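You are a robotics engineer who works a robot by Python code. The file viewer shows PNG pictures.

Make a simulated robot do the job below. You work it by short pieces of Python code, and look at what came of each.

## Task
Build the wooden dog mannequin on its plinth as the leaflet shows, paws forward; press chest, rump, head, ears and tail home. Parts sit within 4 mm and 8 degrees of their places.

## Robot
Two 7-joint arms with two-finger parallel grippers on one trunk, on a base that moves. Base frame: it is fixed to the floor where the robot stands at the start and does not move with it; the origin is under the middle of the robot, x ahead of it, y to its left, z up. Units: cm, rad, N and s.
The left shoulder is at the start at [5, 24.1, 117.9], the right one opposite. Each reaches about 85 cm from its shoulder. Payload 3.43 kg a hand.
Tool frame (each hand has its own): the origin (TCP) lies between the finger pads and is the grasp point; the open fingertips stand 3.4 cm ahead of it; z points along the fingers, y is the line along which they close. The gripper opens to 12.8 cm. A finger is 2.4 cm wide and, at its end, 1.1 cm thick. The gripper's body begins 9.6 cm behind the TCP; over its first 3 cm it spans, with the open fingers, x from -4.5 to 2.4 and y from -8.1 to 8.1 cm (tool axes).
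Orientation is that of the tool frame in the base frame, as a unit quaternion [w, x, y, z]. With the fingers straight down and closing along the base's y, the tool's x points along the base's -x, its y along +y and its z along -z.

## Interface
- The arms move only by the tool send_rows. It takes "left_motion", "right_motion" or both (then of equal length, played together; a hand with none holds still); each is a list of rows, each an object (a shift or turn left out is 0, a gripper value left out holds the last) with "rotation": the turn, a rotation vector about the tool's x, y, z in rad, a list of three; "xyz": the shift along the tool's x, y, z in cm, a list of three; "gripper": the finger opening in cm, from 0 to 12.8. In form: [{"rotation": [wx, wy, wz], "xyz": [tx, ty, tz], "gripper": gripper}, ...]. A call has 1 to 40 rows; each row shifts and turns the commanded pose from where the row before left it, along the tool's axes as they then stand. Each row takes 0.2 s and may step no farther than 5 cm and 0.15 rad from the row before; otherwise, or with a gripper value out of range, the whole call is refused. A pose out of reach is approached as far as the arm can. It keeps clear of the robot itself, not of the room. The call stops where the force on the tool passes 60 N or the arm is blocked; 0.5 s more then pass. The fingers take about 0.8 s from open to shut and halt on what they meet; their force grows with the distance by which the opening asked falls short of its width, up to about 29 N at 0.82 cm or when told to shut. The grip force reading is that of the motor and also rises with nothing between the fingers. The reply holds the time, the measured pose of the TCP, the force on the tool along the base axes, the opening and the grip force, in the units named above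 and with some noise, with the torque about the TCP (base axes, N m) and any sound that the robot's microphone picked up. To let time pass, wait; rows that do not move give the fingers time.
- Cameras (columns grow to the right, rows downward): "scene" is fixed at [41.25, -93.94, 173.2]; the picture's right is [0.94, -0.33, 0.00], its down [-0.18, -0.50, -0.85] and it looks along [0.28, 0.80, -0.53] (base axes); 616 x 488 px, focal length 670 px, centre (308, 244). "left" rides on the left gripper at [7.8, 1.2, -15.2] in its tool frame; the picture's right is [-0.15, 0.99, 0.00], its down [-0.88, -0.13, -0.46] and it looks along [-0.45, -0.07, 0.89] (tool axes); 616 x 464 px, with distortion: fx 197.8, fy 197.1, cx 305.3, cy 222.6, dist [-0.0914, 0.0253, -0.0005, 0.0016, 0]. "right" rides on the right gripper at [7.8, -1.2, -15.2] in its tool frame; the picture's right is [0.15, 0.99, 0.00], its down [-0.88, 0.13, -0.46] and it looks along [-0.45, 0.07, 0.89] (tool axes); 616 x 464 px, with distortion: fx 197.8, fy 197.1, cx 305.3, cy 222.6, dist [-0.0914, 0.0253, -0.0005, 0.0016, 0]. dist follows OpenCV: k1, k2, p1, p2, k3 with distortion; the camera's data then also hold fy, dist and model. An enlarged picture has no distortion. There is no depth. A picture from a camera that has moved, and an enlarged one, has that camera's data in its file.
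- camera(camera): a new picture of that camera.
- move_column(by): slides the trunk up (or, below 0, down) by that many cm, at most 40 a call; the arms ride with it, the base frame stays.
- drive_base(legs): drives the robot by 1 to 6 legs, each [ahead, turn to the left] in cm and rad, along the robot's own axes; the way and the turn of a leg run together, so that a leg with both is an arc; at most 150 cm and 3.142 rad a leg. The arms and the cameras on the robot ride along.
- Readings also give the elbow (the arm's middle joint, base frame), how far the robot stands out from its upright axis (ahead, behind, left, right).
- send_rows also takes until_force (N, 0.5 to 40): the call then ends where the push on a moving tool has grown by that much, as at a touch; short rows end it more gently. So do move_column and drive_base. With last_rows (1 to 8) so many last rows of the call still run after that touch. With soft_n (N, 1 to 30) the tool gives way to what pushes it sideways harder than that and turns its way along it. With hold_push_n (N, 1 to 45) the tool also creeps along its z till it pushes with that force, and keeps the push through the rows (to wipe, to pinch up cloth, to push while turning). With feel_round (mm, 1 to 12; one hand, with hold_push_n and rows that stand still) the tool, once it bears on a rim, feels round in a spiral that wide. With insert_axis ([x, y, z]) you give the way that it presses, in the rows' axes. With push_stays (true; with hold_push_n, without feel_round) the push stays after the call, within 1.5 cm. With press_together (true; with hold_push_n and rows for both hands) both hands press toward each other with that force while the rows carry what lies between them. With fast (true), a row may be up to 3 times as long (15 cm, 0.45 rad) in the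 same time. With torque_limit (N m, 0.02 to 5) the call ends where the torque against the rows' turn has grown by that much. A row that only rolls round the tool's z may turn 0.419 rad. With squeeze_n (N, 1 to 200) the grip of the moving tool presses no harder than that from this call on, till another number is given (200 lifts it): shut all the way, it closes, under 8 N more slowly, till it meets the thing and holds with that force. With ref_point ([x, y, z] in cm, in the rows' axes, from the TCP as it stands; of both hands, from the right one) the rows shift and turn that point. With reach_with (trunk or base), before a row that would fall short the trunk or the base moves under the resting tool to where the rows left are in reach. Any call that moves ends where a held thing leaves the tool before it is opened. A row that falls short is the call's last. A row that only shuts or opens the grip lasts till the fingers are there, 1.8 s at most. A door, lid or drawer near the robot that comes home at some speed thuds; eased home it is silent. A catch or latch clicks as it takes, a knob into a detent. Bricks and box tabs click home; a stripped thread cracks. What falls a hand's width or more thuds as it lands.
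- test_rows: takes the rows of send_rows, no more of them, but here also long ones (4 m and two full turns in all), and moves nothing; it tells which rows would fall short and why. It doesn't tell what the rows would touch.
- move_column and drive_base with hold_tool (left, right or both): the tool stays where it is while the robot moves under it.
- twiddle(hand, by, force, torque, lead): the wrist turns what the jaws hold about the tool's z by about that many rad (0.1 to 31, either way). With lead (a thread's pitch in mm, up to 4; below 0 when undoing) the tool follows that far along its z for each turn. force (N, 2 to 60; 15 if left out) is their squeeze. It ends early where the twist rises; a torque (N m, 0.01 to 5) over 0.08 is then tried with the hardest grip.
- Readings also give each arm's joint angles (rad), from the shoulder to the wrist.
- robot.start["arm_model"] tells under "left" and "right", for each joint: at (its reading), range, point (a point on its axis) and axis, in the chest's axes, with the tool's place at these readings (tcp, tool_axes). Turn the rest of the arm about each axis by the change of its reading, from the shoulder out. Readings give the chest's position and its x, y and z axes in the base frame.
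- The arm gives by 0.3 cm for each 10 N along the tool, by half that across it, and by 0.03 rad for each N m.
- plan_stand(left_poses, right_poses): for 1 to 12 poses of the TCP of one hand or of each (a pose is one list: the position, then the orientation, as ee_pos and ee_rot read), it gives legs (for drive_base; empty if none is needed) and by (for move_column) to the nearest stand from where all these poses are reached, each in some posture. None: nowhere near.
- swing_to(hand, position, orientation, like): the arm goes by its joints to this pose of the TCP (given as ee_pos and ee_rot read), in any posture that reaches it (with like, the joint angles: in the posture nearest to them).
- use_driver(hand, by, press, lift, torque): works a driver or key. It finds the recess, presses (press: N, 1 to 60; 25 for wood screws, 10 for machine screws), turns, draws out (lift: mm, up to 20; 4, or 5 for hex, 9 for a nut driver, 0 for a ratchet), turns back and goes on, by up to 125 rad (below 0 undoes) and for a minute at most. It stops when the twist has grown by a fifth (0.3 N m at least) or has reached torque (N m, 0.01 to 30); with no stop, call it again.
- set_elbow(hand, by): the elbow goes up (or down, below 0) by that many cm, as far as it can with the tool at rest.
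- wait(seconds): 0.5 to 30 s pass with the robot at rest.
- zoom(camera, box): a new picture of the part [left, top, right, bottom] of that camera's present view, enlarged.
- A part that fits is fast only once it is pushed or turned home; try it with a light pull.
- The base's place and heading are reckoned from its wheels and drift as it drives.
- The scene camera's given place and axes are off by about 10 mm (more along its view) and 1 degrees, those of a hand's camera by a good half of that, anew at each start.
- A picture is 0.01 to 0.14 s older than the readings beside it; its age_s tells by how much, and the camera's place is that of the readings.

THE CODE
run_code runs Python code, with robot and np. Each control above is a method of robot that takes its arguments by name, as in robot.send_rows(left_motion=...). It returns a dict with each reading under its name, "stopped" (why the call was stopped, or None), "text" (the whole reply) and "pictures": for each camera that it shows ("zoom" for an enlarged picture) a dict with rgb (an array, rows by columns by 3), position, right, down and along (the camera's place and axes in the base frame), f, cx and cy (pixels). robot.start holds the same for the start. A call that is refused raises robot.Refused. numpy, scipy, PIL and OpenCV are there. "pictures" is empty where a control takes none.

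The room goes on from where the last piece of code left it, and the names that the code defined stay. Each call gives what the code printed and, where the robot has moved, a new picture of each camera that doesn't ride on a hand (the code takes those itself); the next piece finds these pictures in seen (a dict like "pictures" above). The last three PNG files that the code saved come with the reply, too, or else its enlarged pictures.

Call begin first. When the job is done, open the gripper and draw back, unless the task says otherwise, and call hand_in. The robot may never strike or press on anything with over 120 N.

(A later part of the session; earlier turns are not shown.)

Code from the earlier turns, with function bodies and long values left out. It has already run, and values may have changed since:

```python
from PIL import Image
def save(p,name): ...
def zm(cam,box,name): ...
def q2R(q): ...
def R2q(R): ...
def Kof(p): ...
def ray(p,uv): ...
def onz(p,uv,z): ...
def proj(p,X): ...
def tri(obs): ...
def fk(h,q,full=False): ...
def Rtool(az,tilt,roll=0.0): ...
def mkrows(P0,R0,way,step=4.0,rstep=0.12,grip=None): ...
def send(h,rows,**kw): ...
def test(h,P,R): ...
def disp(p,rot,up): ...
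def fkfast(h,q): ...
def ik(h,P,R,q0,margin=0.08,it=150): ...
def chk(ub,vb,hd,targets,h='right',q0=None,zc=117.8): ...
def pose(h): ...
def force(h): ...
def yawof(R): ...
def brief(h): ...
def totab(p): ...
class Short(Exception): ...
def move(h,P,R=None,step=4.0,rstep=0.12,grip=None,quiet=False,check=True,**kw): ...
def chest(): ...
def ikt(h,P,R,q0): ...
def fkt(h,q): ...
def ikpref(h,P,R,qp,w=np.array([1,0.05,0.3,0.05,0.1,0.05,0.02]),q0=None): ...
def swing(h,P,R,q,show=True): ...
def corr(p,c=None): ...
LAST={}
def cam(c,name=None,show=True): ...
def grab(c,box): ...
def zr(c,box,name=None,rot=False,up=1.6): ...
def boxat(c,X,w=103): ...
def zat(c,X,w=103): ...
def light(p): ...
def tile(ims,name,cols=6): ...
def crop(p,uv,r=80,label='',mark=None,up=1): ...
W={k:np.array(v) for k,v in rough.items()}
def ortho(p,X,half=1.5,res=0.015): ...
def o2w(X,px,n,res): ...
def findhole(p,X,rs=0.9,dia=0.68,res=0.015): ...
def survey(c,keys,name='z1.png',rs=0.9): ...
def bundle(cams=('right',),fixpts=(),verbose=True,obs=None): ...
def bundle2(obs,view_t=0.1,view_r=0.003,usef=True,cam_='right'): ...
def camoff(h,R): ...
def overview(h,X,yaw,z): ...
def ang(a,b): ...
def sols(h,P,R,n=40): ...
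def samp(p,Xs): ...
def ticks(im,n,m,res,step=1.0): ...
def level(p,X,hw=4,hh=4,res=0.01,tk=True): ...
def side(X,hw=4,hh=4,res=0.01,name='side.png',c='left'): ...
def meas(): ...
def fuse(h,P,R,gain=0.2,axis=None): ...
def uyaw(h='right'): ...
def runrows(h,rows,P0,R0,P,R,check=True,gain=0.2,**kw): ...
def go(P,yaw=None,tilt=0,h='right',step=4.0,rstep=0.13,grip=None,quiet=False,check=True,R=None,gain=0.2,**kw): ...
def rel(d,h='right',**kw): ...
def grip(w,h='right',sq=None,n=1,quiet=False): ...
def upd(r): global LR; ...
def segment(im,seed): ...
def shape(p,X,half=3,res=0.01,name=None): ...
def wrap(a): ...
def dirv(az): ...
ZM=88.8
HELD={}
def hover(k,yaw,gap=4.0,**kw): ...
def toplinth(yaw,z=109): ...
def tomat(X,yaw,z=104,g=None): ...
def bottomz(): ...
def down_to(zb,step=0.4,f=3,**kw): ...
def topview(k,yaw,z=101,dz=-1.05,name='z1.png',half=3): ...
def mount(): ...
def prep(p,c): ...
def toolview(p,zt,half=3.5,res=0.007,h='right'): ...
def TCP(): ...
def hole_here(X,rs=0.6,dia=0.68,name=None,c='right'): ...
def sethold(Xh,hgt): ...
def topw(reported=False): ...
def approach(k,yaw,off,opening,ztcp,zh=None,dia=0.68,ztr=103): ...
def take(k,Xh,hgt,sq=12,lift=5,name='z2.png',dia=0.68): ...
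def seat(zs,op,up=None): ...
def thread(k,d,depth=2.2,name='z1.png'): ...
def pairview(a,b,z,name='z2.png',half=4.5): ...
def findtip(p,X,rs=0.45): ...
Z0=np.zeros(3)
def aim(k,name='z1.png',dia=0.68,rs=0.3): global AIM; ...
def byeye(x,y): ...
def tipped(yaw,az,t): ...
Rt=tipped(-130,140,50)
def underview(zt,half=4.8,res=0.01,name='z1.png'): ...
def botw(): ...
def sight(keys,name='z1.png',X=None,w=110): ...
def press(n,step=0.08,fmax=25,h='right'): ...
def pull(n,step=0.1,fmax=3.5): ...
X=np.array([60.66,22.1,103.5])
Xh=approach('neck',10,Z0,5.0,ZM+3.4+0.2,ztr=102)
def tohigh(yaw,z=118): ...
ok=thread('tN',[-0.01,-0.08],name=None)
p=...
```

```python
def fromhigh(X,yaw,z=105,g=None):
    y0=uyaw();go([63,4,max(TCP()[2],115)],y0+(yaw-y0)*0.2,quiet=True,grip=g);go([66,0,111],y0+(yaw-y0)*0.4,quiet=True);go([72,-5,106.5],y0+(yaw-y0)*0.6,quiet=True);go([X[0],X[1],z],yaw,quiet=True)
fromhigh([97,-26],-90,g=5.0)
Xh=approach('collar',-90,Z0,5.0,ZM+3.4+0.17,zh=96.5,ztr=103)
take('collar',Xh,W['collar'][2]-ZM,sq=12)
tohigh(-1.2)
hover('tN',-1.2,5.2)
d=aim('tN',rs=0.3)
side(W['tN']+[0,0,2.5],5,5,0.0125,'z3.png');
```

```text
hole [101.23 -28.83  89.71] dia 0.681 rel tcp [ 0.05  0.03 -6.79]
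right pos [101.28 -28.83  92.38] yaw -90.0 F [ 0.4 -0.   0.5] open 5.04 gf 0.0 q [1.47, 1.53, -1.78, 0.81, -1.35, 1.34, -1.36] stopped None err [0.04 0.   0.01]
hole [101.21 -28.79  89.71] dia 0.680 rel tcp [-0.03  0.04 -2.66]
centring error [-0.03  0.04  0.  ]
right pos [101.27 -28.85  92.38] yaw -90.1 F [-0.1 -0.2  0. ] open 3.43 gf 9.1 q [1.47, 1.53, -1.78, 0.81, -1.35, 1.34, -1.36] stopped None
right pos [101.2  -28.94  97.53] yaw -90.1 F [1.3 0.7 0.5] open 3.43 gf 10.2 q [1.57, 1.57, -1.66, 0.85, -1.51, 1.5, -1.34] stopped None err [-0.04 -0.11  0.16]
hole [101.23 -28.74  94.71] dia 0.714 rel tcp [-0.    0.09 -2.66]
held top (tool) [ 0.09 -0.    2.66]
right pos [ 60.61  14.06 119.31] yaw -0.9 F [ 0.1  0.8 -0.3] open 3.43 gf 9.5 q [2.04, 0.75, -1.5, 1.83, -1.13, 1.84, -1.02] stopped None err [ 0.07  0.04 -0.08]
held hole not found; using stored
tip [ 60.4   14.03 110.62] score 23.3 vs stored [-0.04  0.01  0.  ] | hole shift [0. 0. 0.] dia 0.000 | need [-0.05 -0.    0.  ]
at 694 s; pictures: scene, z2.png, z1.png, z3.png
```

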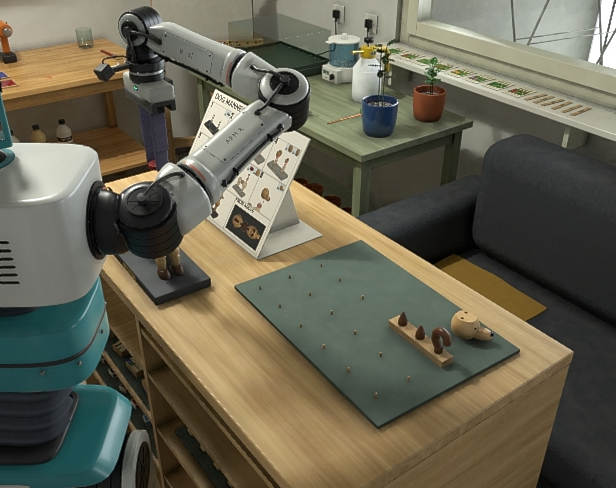

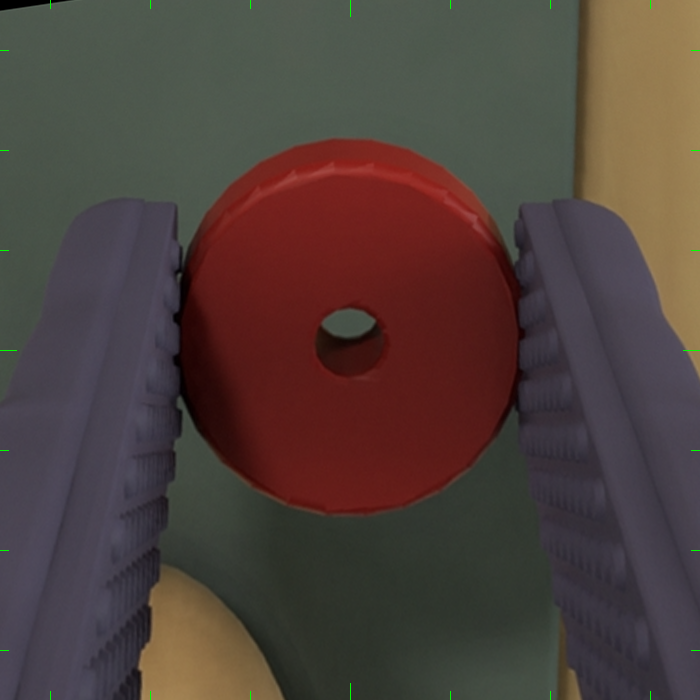

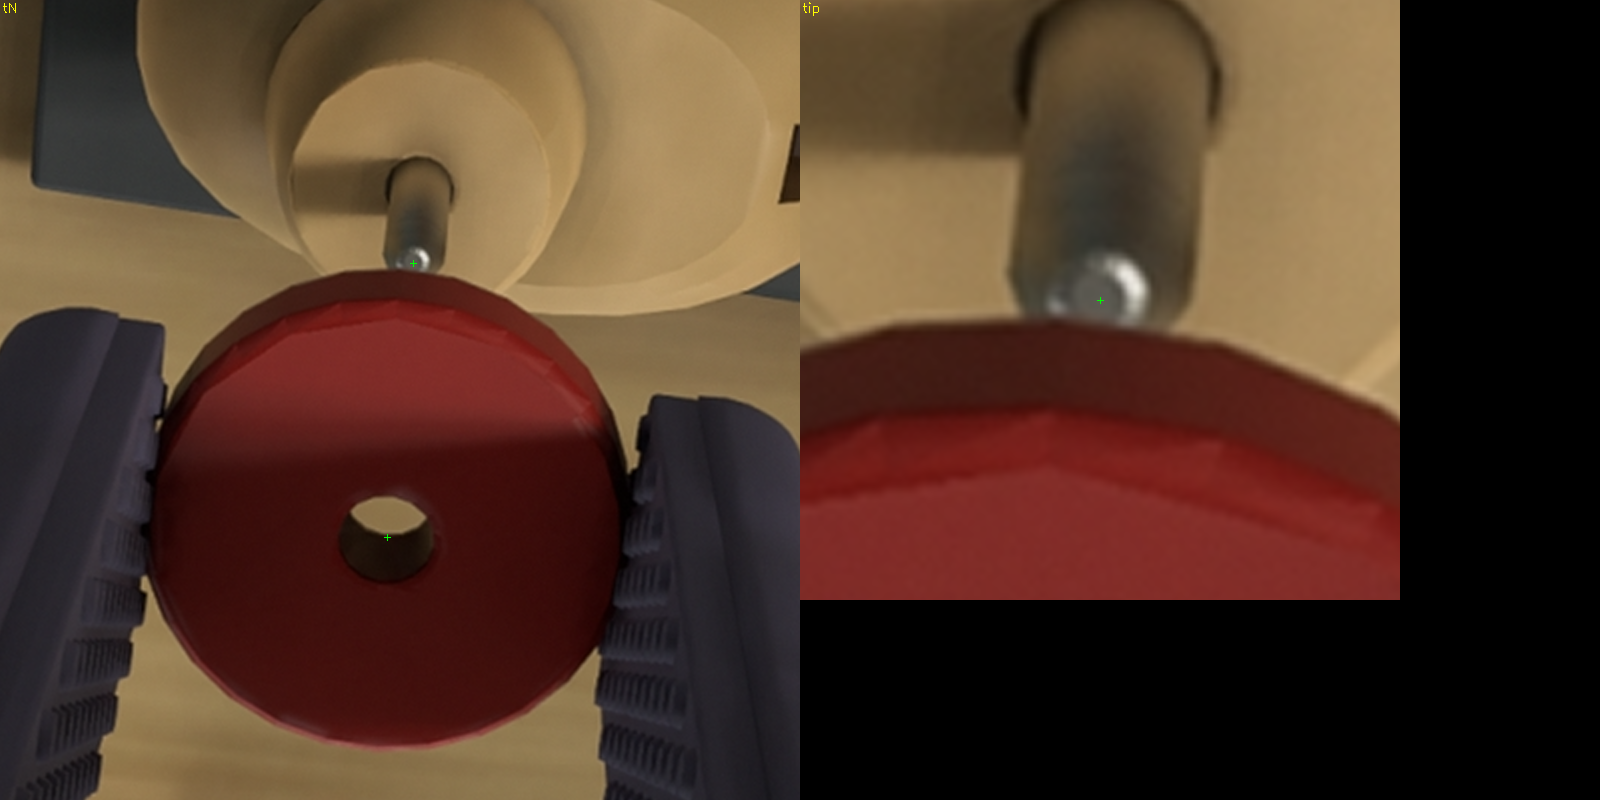

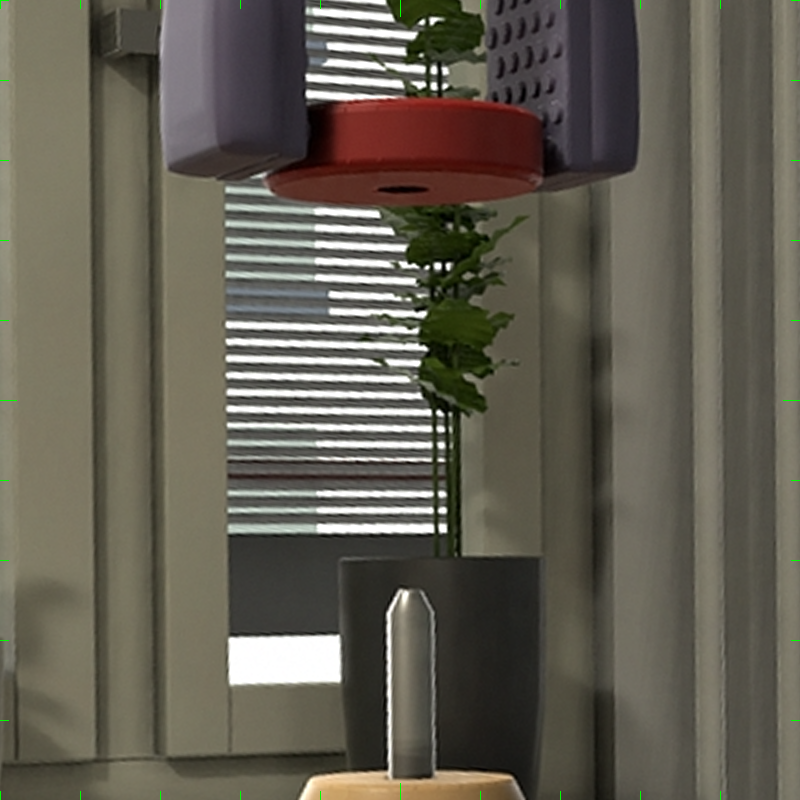

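```python
ok=thread('tN',[-0.06,-0.03],depth=1.4,name=None)
assert ok or bottomz()<110.0
seat(108.27,4.8,up=117)
side(W['tN']+[0,0,-2],5,5,0.0125,'z3.png')
dv=W['headL']-W['headR'];azH=np.degrees(np.arctan2(dv[1],dv[0]))-90;print(azH,np.linalg.norm(dv))
W['headC']=(W['headL']+W['headR'])/2+0.5*dirv(azH)
fromhigh([92,-33],-160,g=7)
go(overview('right',W['headC'],-160,104)[0],-160)
cam('right',show=False);pH=zat('right',W['headC'],110);print(pH['position'])
hl=findhole(pH,W['headL'],0.5,0.66);hr=findhole(pH,W['headR'],0.5,0.66);print(hl,hr)
C,az,L,Wd,im=shape(pH,[*W['headC'][:2],90.8],half=6,res=0.0125,name='z1.png');print(C,az,L,Wd)
```

```text
right pos [ 60.47  13.97 112.81] yaw -0.9 F [-1.3  1.6  0.9] open 3.43 gf 9.8 q [1.92, 0.8, -1.54, 1.95, -1.24, 1.73, -0.99] stopped None err [-0.02 -0.02  0.02]
bottom 109.22 tip 110.62 [0.01, 0.06, 0.02]
right pos [ 60.5   13.97 111.87] yaw -0.9 F [-0.4 -0.5  0.4] open 3.43 gf 9.9 q [1.9, 0.8, -1.55, 1.96, -1.26, 1.72, -0.99] stopped stopped in row 5 (right hand): the force on the tool changed by as much as was asked err [ 0.01 -0.02  0.13]
bottom 108.30 seat 108.27
right pos [ 60.5   13.97 111.88] yaw -0.9 F [ 0.7 -0.   1.5] open 4.83 gf 0.1 q [1.9, 0.8, -1.55, 1.96, -1.26, 1.72, -0.99] stopped None
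-66.29845728827559 2.092030260211074
right pos [ 90.85 -39.5  103.99] yaw -159.9 F [-0.7  0.5  0.4] open 7.01 gf 0.0 q [1.59, 2.04, -1.41, 1.31, -1.62, 1.73, -0.13] stopped None err [-0.06 -0.1  -0.01]
[ 98.274 -36.399 118.831]
(array([292.368, 174.296]), array([ 99.231, -35.458,  93.21 ]), np.float64(0.6581046267292463), np.float64(0.0025689155965049164)) (array([284.555, 279.879]), array([ 97.298, -36.287,  93.197]), np.float64(0.6580739201040645), np.float64(0.0026923597597148636))
[ 98.749 -37.013  90.8  ] -66.85440263655215 8.038847322358011 4.899449638440643
at 711 s; pictures: scene, z3.png, z1.png
```

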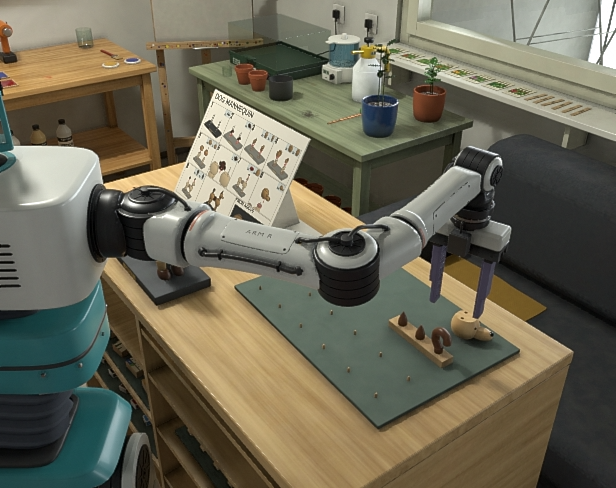

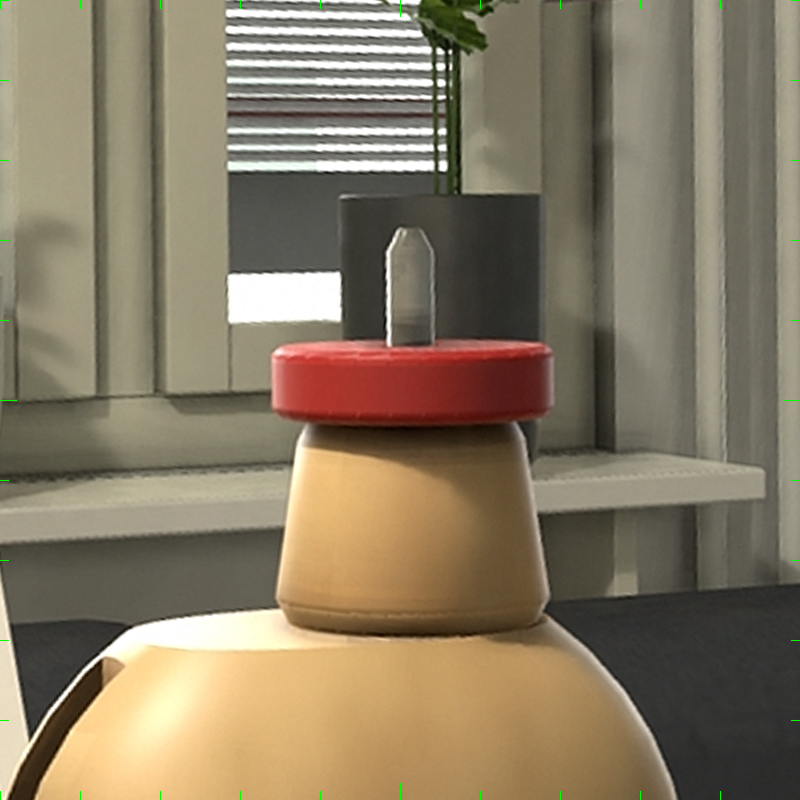

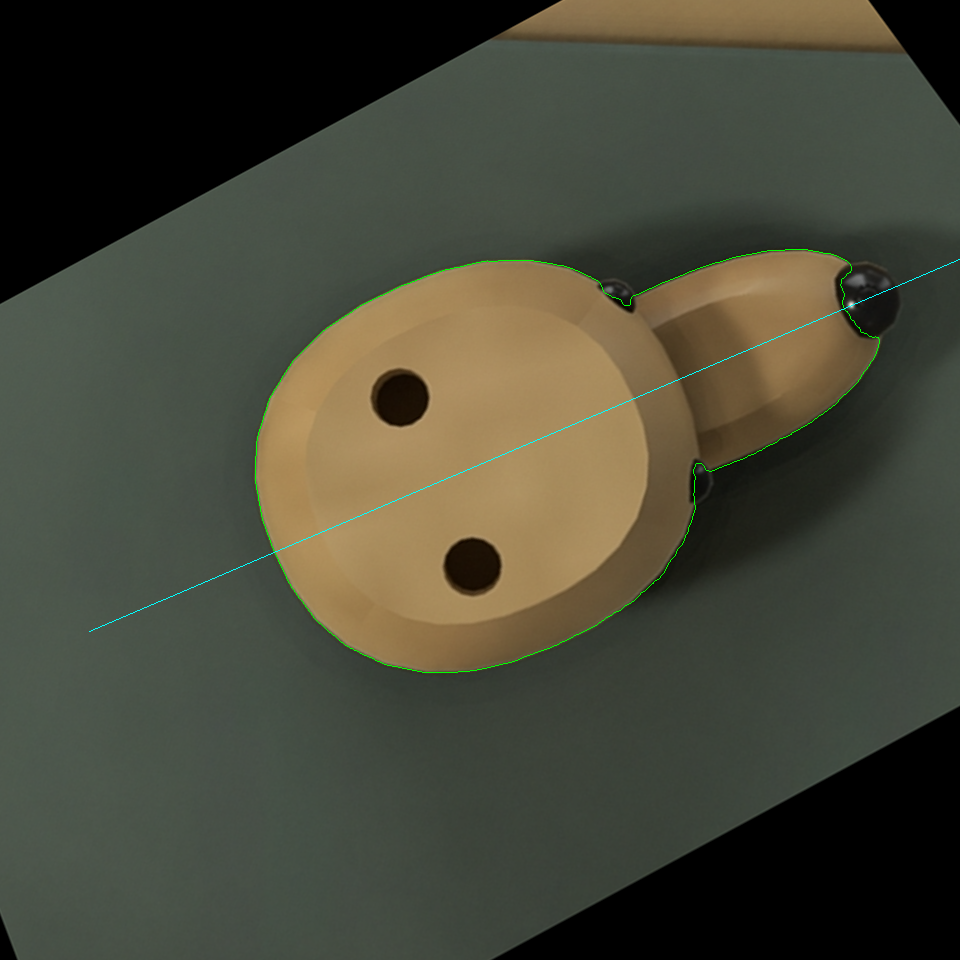

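```python
azH=-66.8;W['headL']=hl[1];W['headR']=hr[1]
offH=(W['headR']-W['headL'])/2+0.5*dirv(azH);offH[2]=0
go([96,-35,104],azH,quiet=True)
Xh=approach('headL',azH,offH,6.4,ZM+3.4+1.1,zh=98.5,dia=0.66,ztr=104)
take('headL',Xh,W['headL'][2]-ZM,sq=20,dia=0.66)
ZBh=HELD['top'][2]+HELD['h']
tohigh(-130,119)
go([42,34,103],h='left',R=Rtool(-25,108,180))
go([56,17,121],-130,quiet=True)
go([53,22,120],R=Rt,rstep=0.1)
pU=underview(ZBh,5.2,0.011)
```

```text
hole [ 99.16 -35.5   93.21] dia 0.662 rel tcp [ 0.7   0.84 -5.32]
right pos [ 98.4  -36.35  93.51] yaw -66.8 F [ 0.1 -0.3 -0.1] open 6.36 gf 0.1 q [1.3, 1.72, -1.61, 0.9, -1.35, 1.36, -1.87] stopped None err [0.   0.02 0.21]
hole [ 99.12 -35.55  93.21] dia 0.665 rel tcp [ 0.72  0.83 -0.09]
centring error [-0.05 -0.05  0.  ]
right pos [ 98.36 -36.39  93.51] yaw -66.8 F [-0.6 -0.3  1.6] open 4.66 gf 16.7 q [1.3, 1.72, -1.61, 0.9, -1.35, 1.36, -1.87] stopped None
right pos [ 98.42 -36.32  98.39] yaw -66.8 F [-0.7 -0.5 -0.3] open 4.66 gf 16.8 q [1.32, 1.75, -1.43, 0.92, -1.48, 1.52, -1.85] stopped None err [0.02 0.05 0.09]
hole [ 99.15 -35.51  98.21] dia 0.662 rel tcp [ 0.76  0.86 -0.09]
held top (tool) [0.5  1.04 0.09]
left pos [ 42.    34.   103.36] yaw 154.8 F [-0.2 -0.6  0.2] open 12.8 gf 0.1 q [0.29, 0.67, -0.58, 1.6, -0.43, 0.99, -1.87] stopped None err [ 0.   -0.    0.36]
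right pos [ 53.09  22.05 120.18] yaw -130.2 F [-0.1  0.1  0.2] open 4.66 gf 16.4 q [1.7, 0.98, -1.32, 1.95, -0.96, 1.1, 1.06] stopped None err [0.09 0.05 0.18]
at 734 s; pictures: scene, z2.png, z1.png
```

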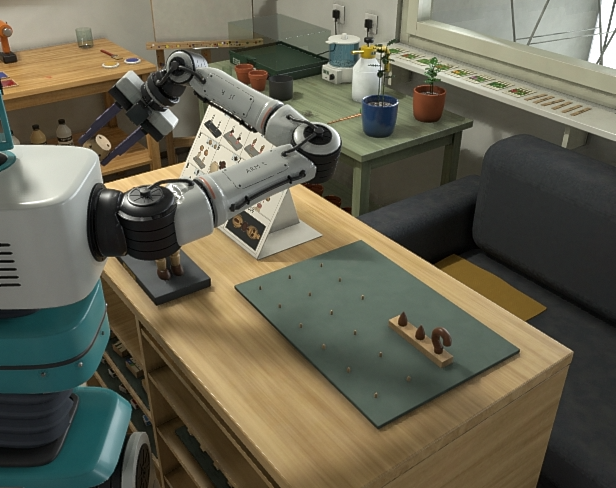

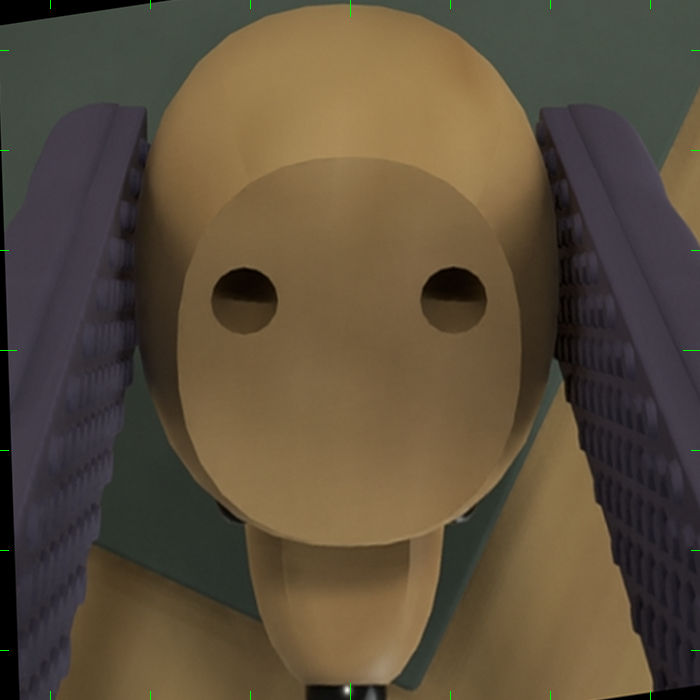

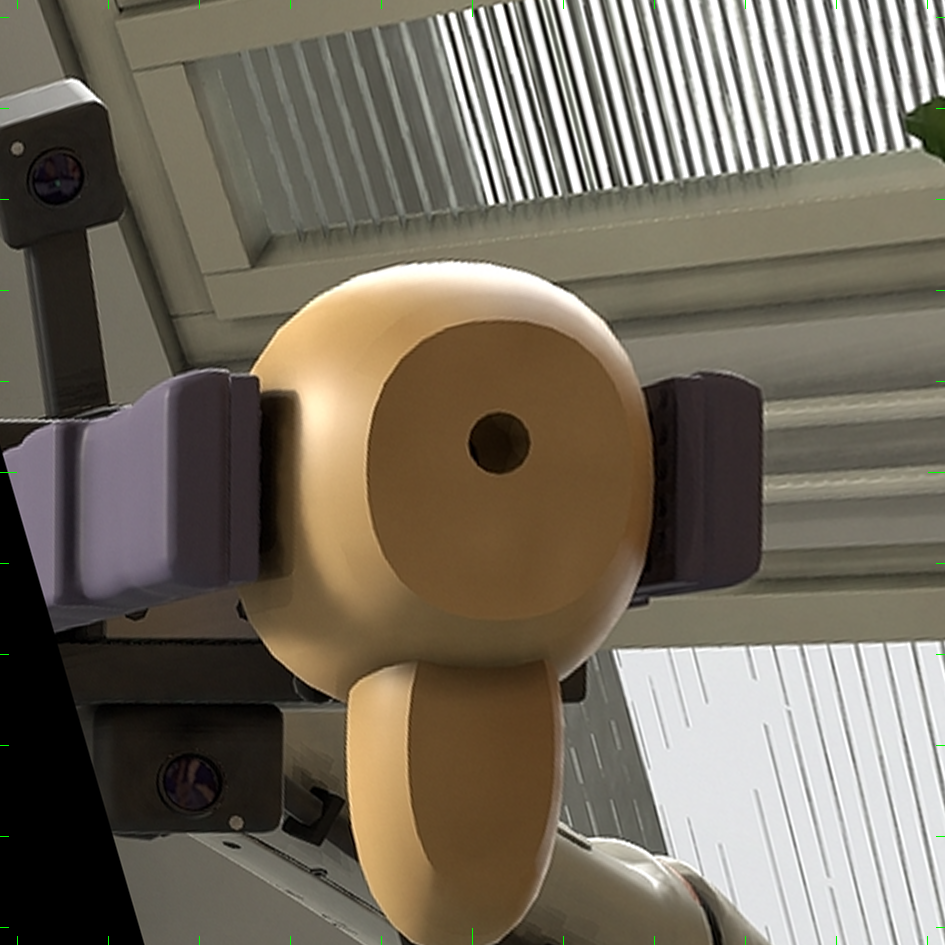

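```python
go([56,17,121],R=Rtool(-130,0),rstep=0.1,quiet=True)
HELD['bot']=np.array([0.29,0,ZBh]);YH=-91.3
go([60.5,11,119.5],YH,quiet=True)
go(W['tN']+[0,-3,2.4]-Rtool(YH,0)@HELD['bot'],YH,step=2)
tp=sight(['tN'])
tgt=tp[0]+[-0.02,0,0]
rel(tgt+[0,0,0.7]-botw(),step=2)
side(tgt+[0,0,1.0],4.5,3,0.008,'z2.png');print(LAST['left']['position'])
```

```text
right pos [ 60.51  10.67 117.47] yaw -91.1 F [-0.1  0.1 -0.9] open 4.66 gf 16.5 q [2.03, 0.85, -1.5, 1.97, -1.12, 1.83, 0.59] stopped None err [ 0.08 -0.06 -0.05]
tN [ 60.43  14.03 110.62] score 22.0 [-0.01  0.01  0.  ]
centre of patch [ 60.44  14.02 110.62]
right pos [ 60.45  13.81 115.73] yaw -91.1 F [-0.  -1.  -0.6] open 4.66 gf 16.6 q [2.0, 0.78, -1.55, 1.9, -1.17, 1.77, 0.57] stopped None err [ 0.05  0.08 -0.09]
[ 26.21   40.051 105.782]
at 740 s; pictures: scene, z1.png, z2.png
```

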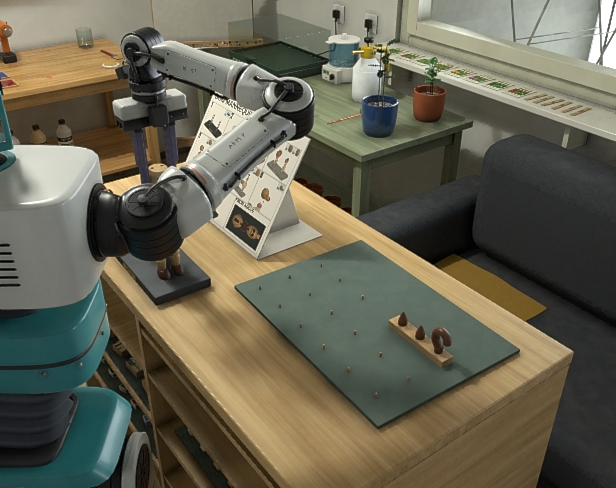

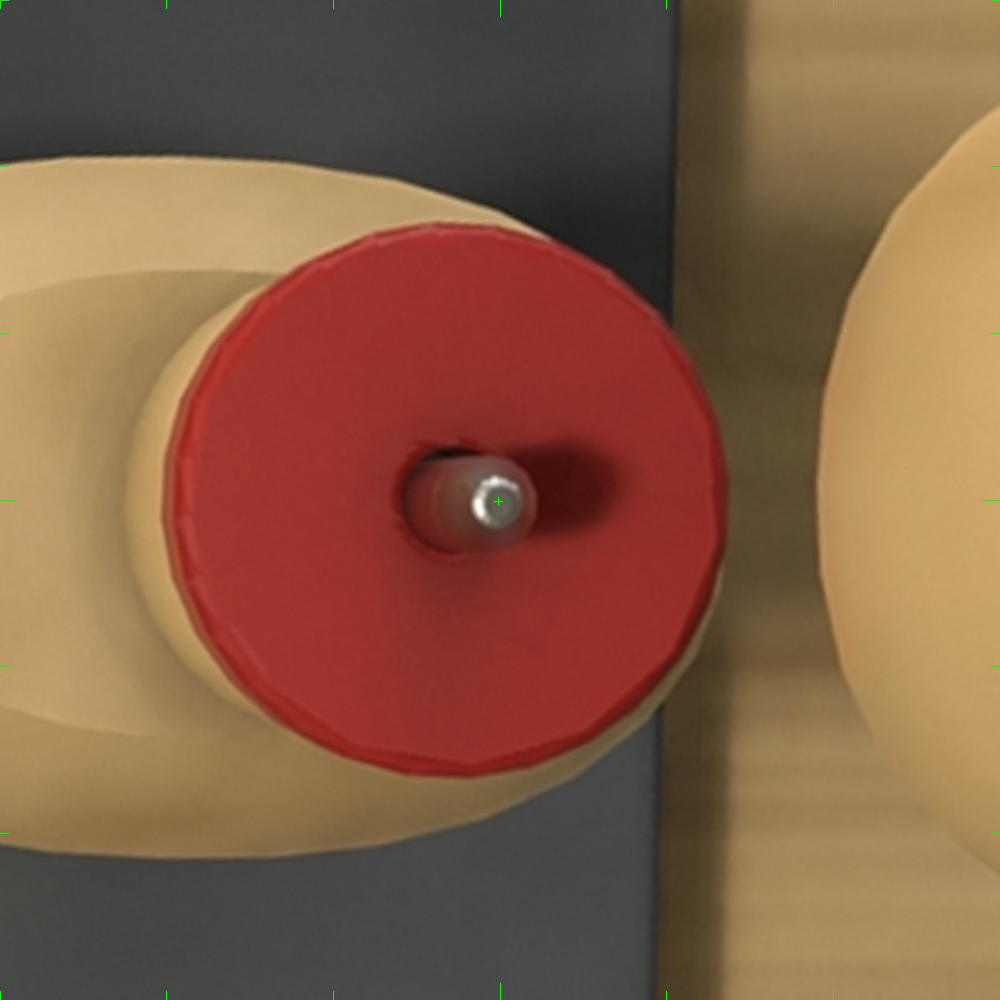

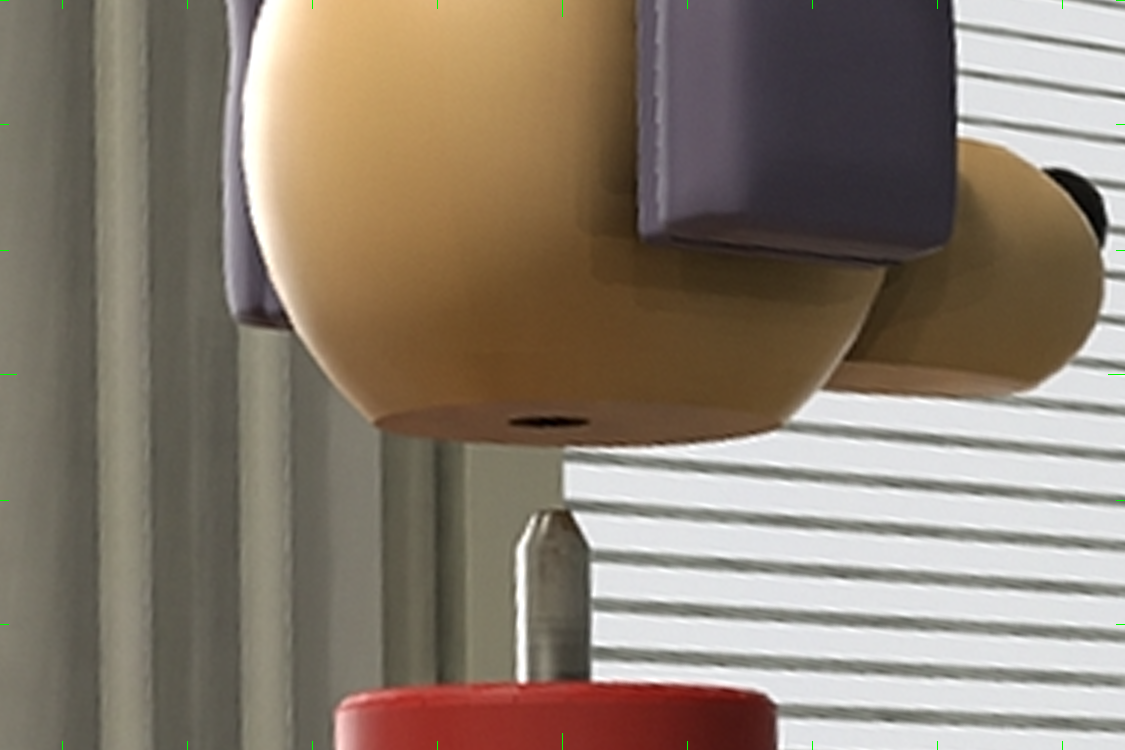

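```python
rel([-0.01,-0.04,-0.35],step=0.3,quiet=True)
r=rel([0,0,109.35-botw()[2]],step=0.15,until_force=4)
print('bottom',botw(),LR['right_moment'])
if botw()[2]<109.9: press(10,0.1,10)
side(tgt+[0,0,0],4.5,3,0.008,'z2.png');
```

```text
right pos [ 60.36  13.67 113.8 ] yaw -91.1 F [-0.4  0.8 -0.5] open 4.66 gf 16.1 q [1.97, 0.79, -1.56, 1.94, -1.2, 1.74, 0.58] stopped None err [-0.03 -0.02 -0.05]
bottom [ 60.396  13.985 109.35 ] [-0.01, 0.04, 0.02]
cmd z 113.75 meas 113.75 F [ 0.8  0.5 -0.1] open 4.66
cmd z 113.65 meas 113.74 F [ 0.  -0.2 -0.2] open 4.66
cmd z 113.55 meas 113.60 F [-0.3 -0.   0.5] open 4.66
cmd z 113.45 meas 113.59 F [-0.8 -1.2  3.6] open 4.66
  >> heard : snap
cmd z 113.35 meas 113.62 F [1.5 0.6 5.2] open 4.66
cmd z 113.25 meas 113.62 F [-0.5  0.5  6.7] open 4.66
cmd z 113.15 meas 113.62 F [ 1.2 -0.7  9.4] open 4.66
cmd z 113.05 meas 113.62 F [ 1.1 -1.1 12.5] open 4.66
at 746 s; pictures: scene, z2.png
```

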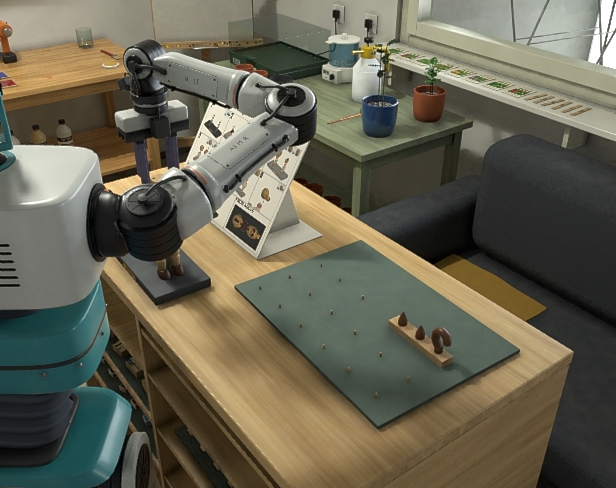

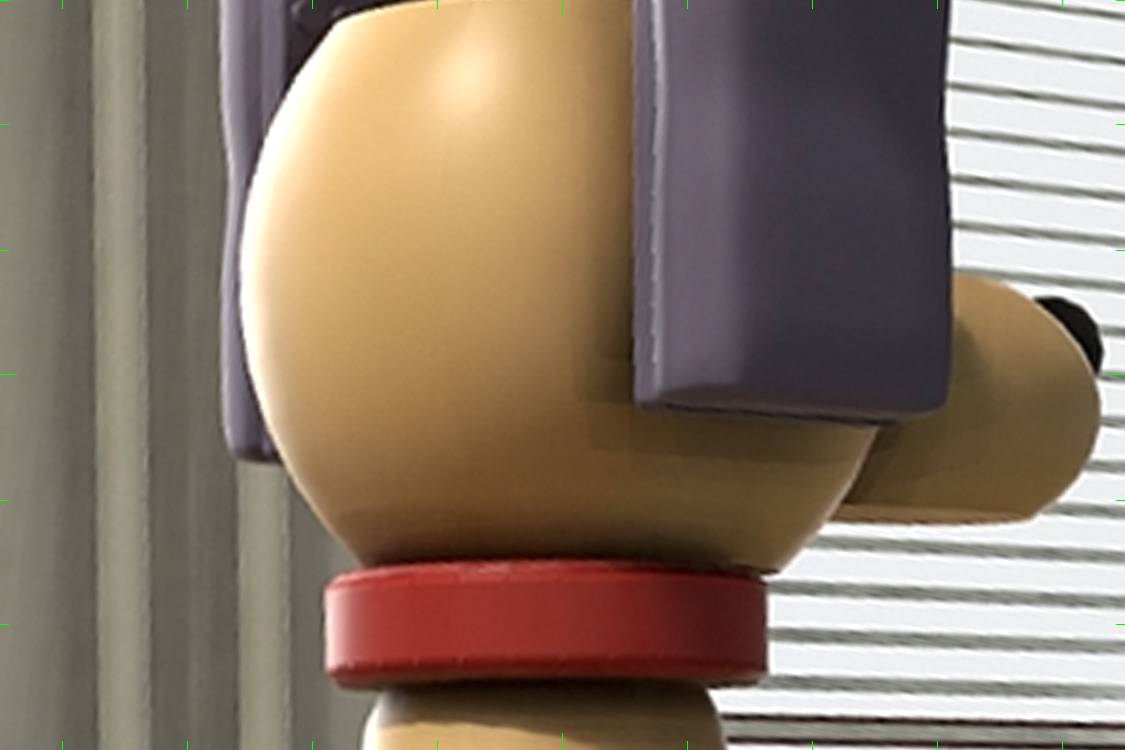

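```python
rel([0,0,0.45],step=0.25)
pull(5)
rel([0,0,-0.2],quiet=True)
grip(6.4)
rel([0,0,6],step=2)
ZH=109.12+4.41
for k,du in(('earF',1.05),('earN',-1.05)):
    W[k],p=hole_here(np.array([60.42+du,14.2,ZH]),dia=0.66)
dv=W['earF']-W['earN'];print('head az',np.degrees(np.arctan2(dv[1],dv[0]))-90,np.linalg.norm(dv))
go([42,36,99],h='left',R=Rtool(-25,100,180))
side([60.6,21.5,103],13,14,0.03,'z3.png')
W['tail']=np.array([89.3,-39.3,94])
fromhigh([84,-34],-180,g=6)
go(overview('right',[89.3,-40.3,0],-180,104)[0],-180)
cam('right',show=False);pT=zat('right',[89.3,-40.3,94],100);print(pT['position'])
C,az,L,Wd,im=shape(pT,[89.3,-40.3,95],half=4,res=0.01,name=None);Image.fromarray(ticks(ortho(pT,[89.3,-40.3,95],4,0.01),800,800,0.01)).save('z1.png')
go([72,-36,100],0,tilt=30)
cam('right',show=False);pT2=zat('right',[89.3,-36,93],120);VT2=disp(pT2,True,1.6);save(VT2,'z2.png')
```

```text
right pos [ 60.41  13.71 113.64] yaw -91.0 F [0.2 0.  2.1] open 4.66 gf 17.1 q [1.96, 0.8, -1.56, 1.94, -1.21, 1.74, 0.58] stopped None err [0.03 0.01 0.14]
cmd z 113.60 meas 113.64 F [-0.7 -0.1  2.3]
cmd z 113.70 meas 113.64 F [-0.1 -0.1  0.1]
cmd z 113.80 meas 113.64 F [-1.3  0.9 -5.9]
right pos [ 60.42  13.72 113.65] yaw -91.0 F [0.3 0.2 0.6] open 6.34 gf 0.1 q [1.96, 0.79, -1.56, 1.94, -1.21, 1.74, 0.58] stopped None
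right pos [ 60.43  13.66 119.55] yaw -91.1 F [0.3 0.1 0.1] open 6.34 gf 0.0 q [2.09, 0.75, -1.55, 1.83, -1.1, 1.83, 0.55] stopped None err [ 0.04 -0.03 -0.05]
hole [ 61.43  14.13 113.53] dia 0.660 rel tcp [ 1.04  0.43 -6.07]
hole [ 59.33  14.17 113.53] dia 0.661 rel tcp [-1.06  0.47 -6.07]
head az -91.0542717612857 2.1028522103520904
left pos [41.95 36.03 99.34] yaw 154.6 F [-0.3 -0.5 -0.4] open 12.8 gf 0.1 q [0.36, 0.7, -0.63, 1.49, -0.51, 1.02, -1.84] stopped None err [-0.05  0.03  0.34]
right pos [ 81.3  -40.52 104.13] yaw -179.9 F [0.6 0.3 0. ] open 5.96 gf 0.1 q [1.51, 2.36, -1.41, 1.71, -1.51, 1.68, 0.31] stopped None err [-0.02  0.1   0.13]
[ 89.276 -40.285 118.864]
right pos [ 81.3  -40.52 104.13] yaw -179.9 F [0.6 0.3 0. ] open 5.96 gf 0.1 q [1.51, 2.36, -1.41, 1.71, -1.51, 1.68, 0.31] stopped None
Traceback (most recent call last):
  File "code107", line 18, in <module>
    go([72,-36,100],0,tilt=30)
    ~~^^^^^^^^^^^^^^^^^^^^^^^^
  File "code46", line 33, in go
    r=runrows(h,mkrows(P0,R0,way,step,rstep,grip),P0,R0,P,way[-1][1],check,gain,**kw)
  File "code46", line 18, in runrows
    print(brief(h)); raise Short(t)
                     ^^^^^^^^^^^^^^
Short: right hand would fall short: row 19, 20, 21, 22, 23, 24, 25, 26 (row 19: joint 2 at its end (1 is at the shoulder); short by 0.2 cm and 0.052 rad; another posture of the arm reaches the last pose; with reach_with the robot looks for a place from which the rows are in reach)
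at 758 s; pictures: scene, z3.png, z1.png
```

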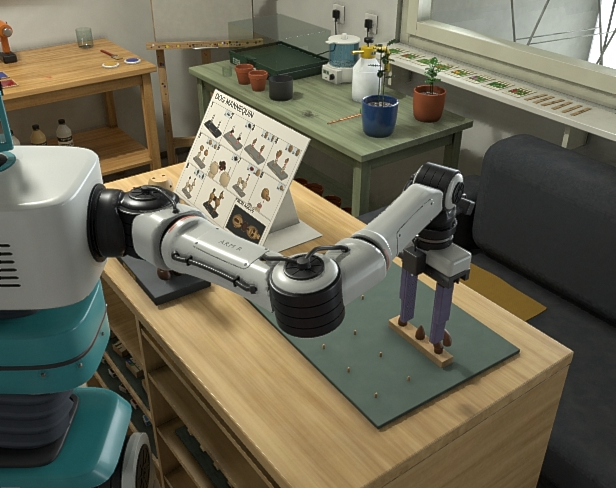

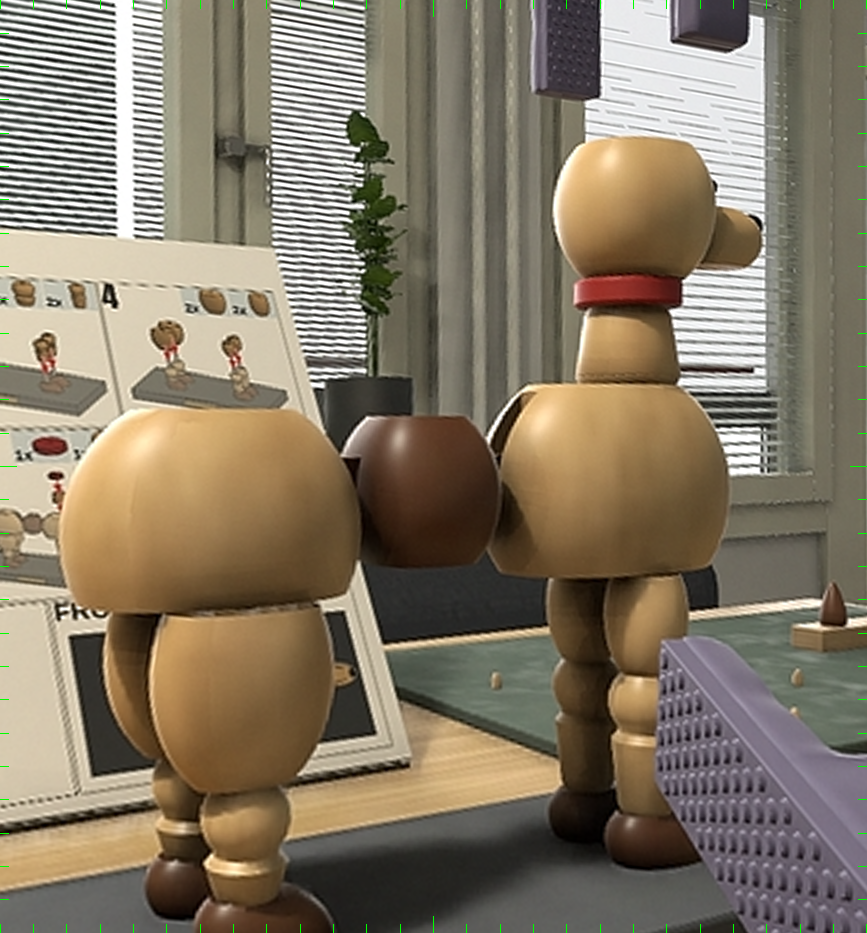

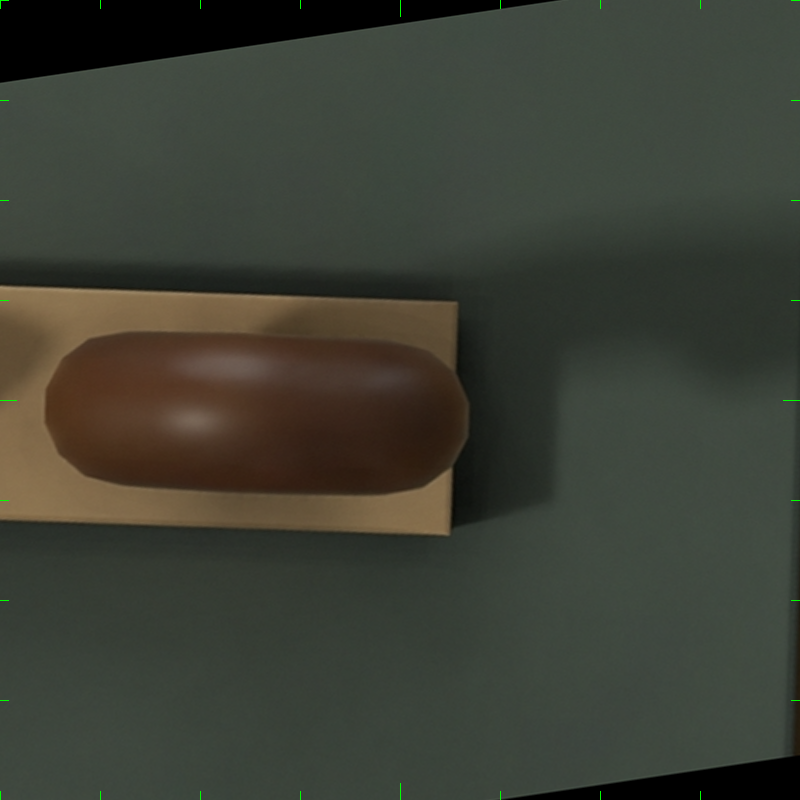

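```python
go([96,-35,102],-180)
cam('right',show=False);pT2=zat('right',[89.3,-34.5,92.5],130);VT2=disp(pT2,False,1.6);save(VT2,'z1.png')
im,rt=level(pT2,[89.2,-34.5,93],7.5,4.5,0.0125);Image.fromarray(im).save('z2.png');print(rt,pT2['position'])
side([89.3,-34,93.5],7,5,0.02,'z3.png');
```

```text
right pos [ 95.97 -35.19 101.95] yaw 179.8 F [ 0.7 -0.1  0. ] open 5.96 gf 0.0 q [1.41, 1.84, -1.37, 1.12, -1.55, 1.63, 0.24] stopped None err [-0.03 -0.19 -0.05]
[0.015 1.    0.   ] [103.963 -34.718 116.821]
at 760 s; pictures: scene, z1.png, z2.png, z3.png
```

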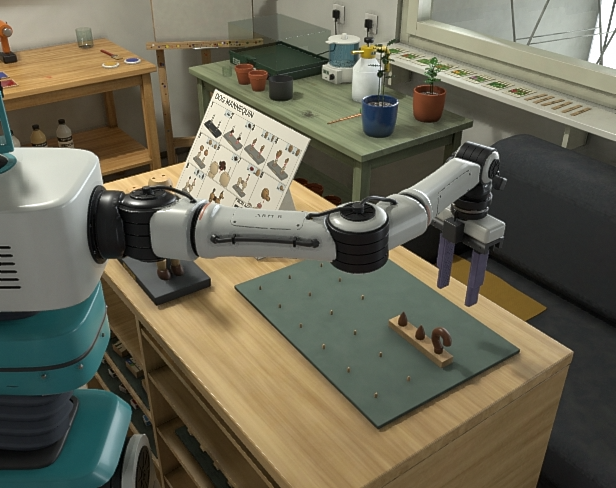

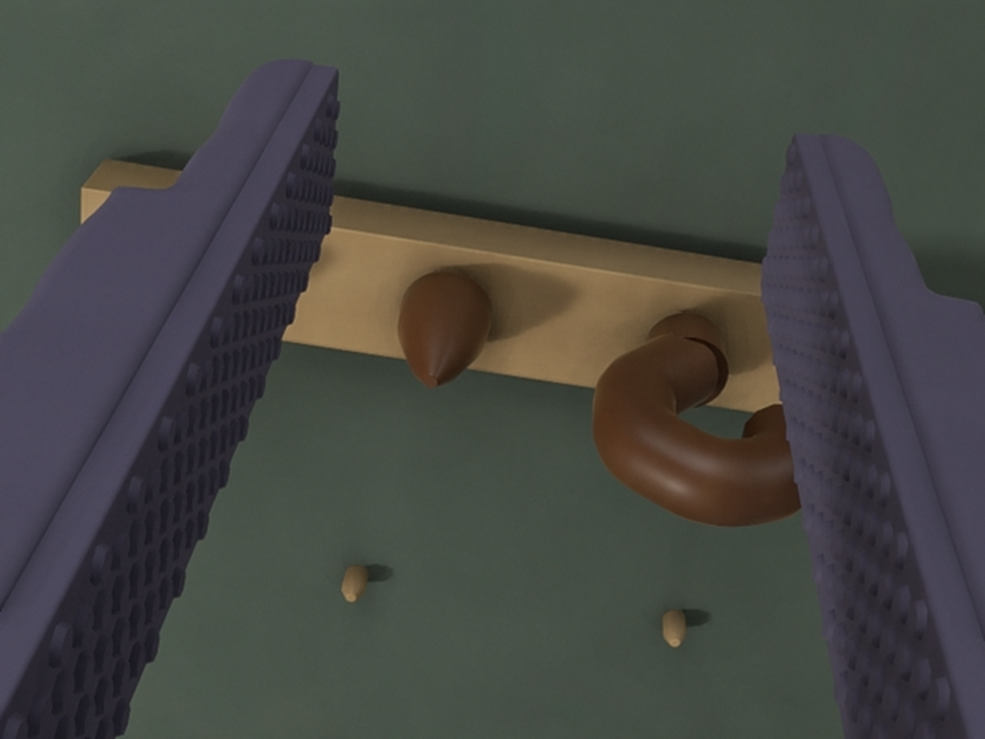

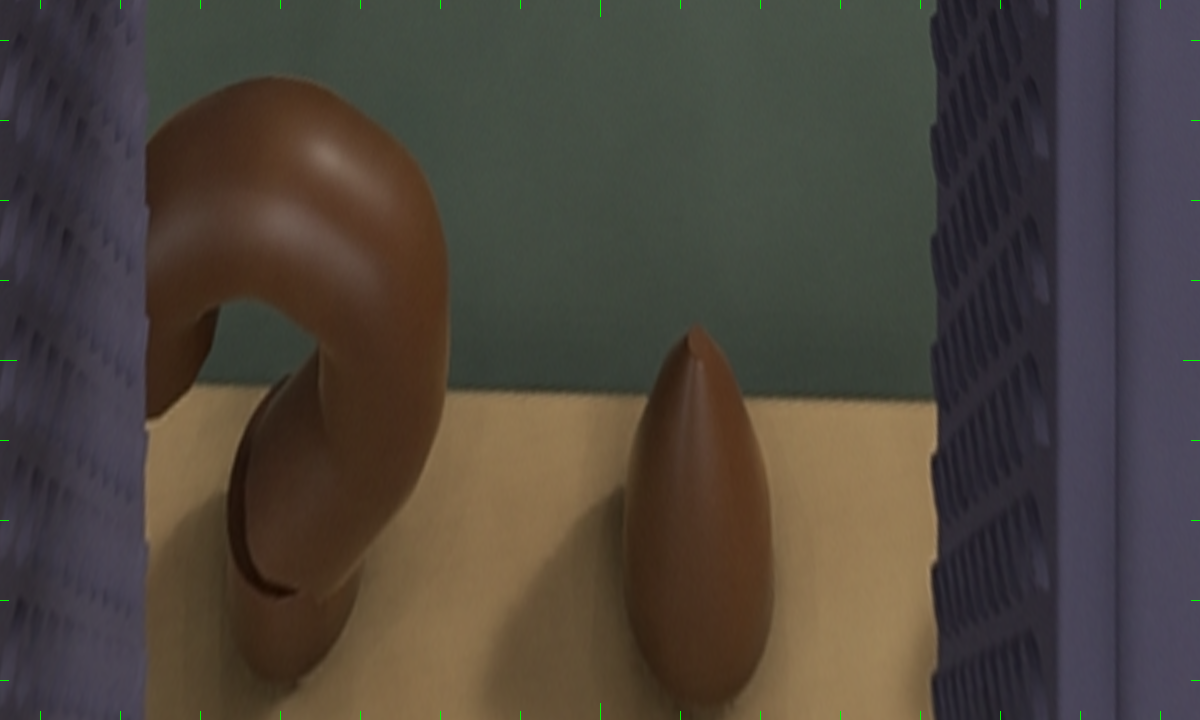

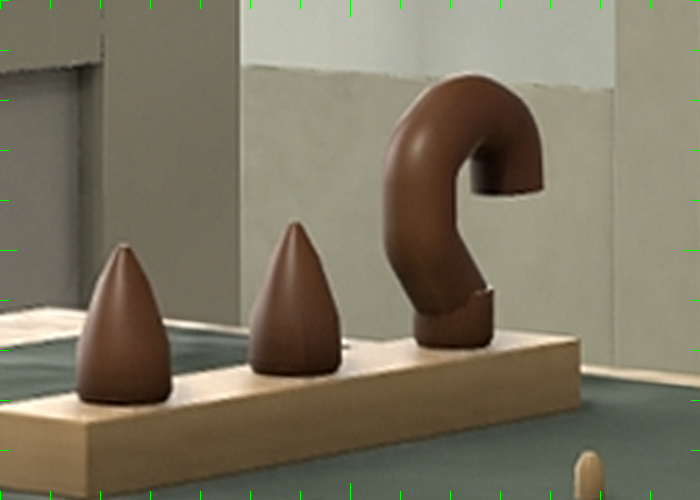

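```python
go([89.2,-38.3,103],-92,grip=2.2,quiet=True)
go([89.2,-38.3,100.5],-92,quiet=True,grip=3.2)
cam('right',show=False);p=zat('right',[89.2,-38.3,94],100);a=toolview(p,TCP()[2]-95,3.5,0.01)
r=rel([0,0,94.3-TCP()[2]],step=0.5,until_force=3.5)
cam('right',show=False);p=zat('right',[89.2,-38.3,93],130);b=toolview(p,TCP()[2]-94,3.5,0.01);c=toolview(p,TCP()[2]-90.2,3.5,0.01)
tile([a[:,100:600],b[:,100:600],c[:,100:600]],'z1.png')
side([89.3,-38.3,93.5],4,4,0.02,'z3.png');
```

```text
right pos [ 89.19 -38.38  94.11] yaw -92.1 F [ 0.9  0.  -0.2] open 3.21 gf 0.0 q [1.48, 2.08, -1.7, 1.42, -1.5, 1.37, -1.25] stopped None err [-0.01 -0.05 -0.19]
at 767 s; pictures: scene, z1.png, z3.png
```

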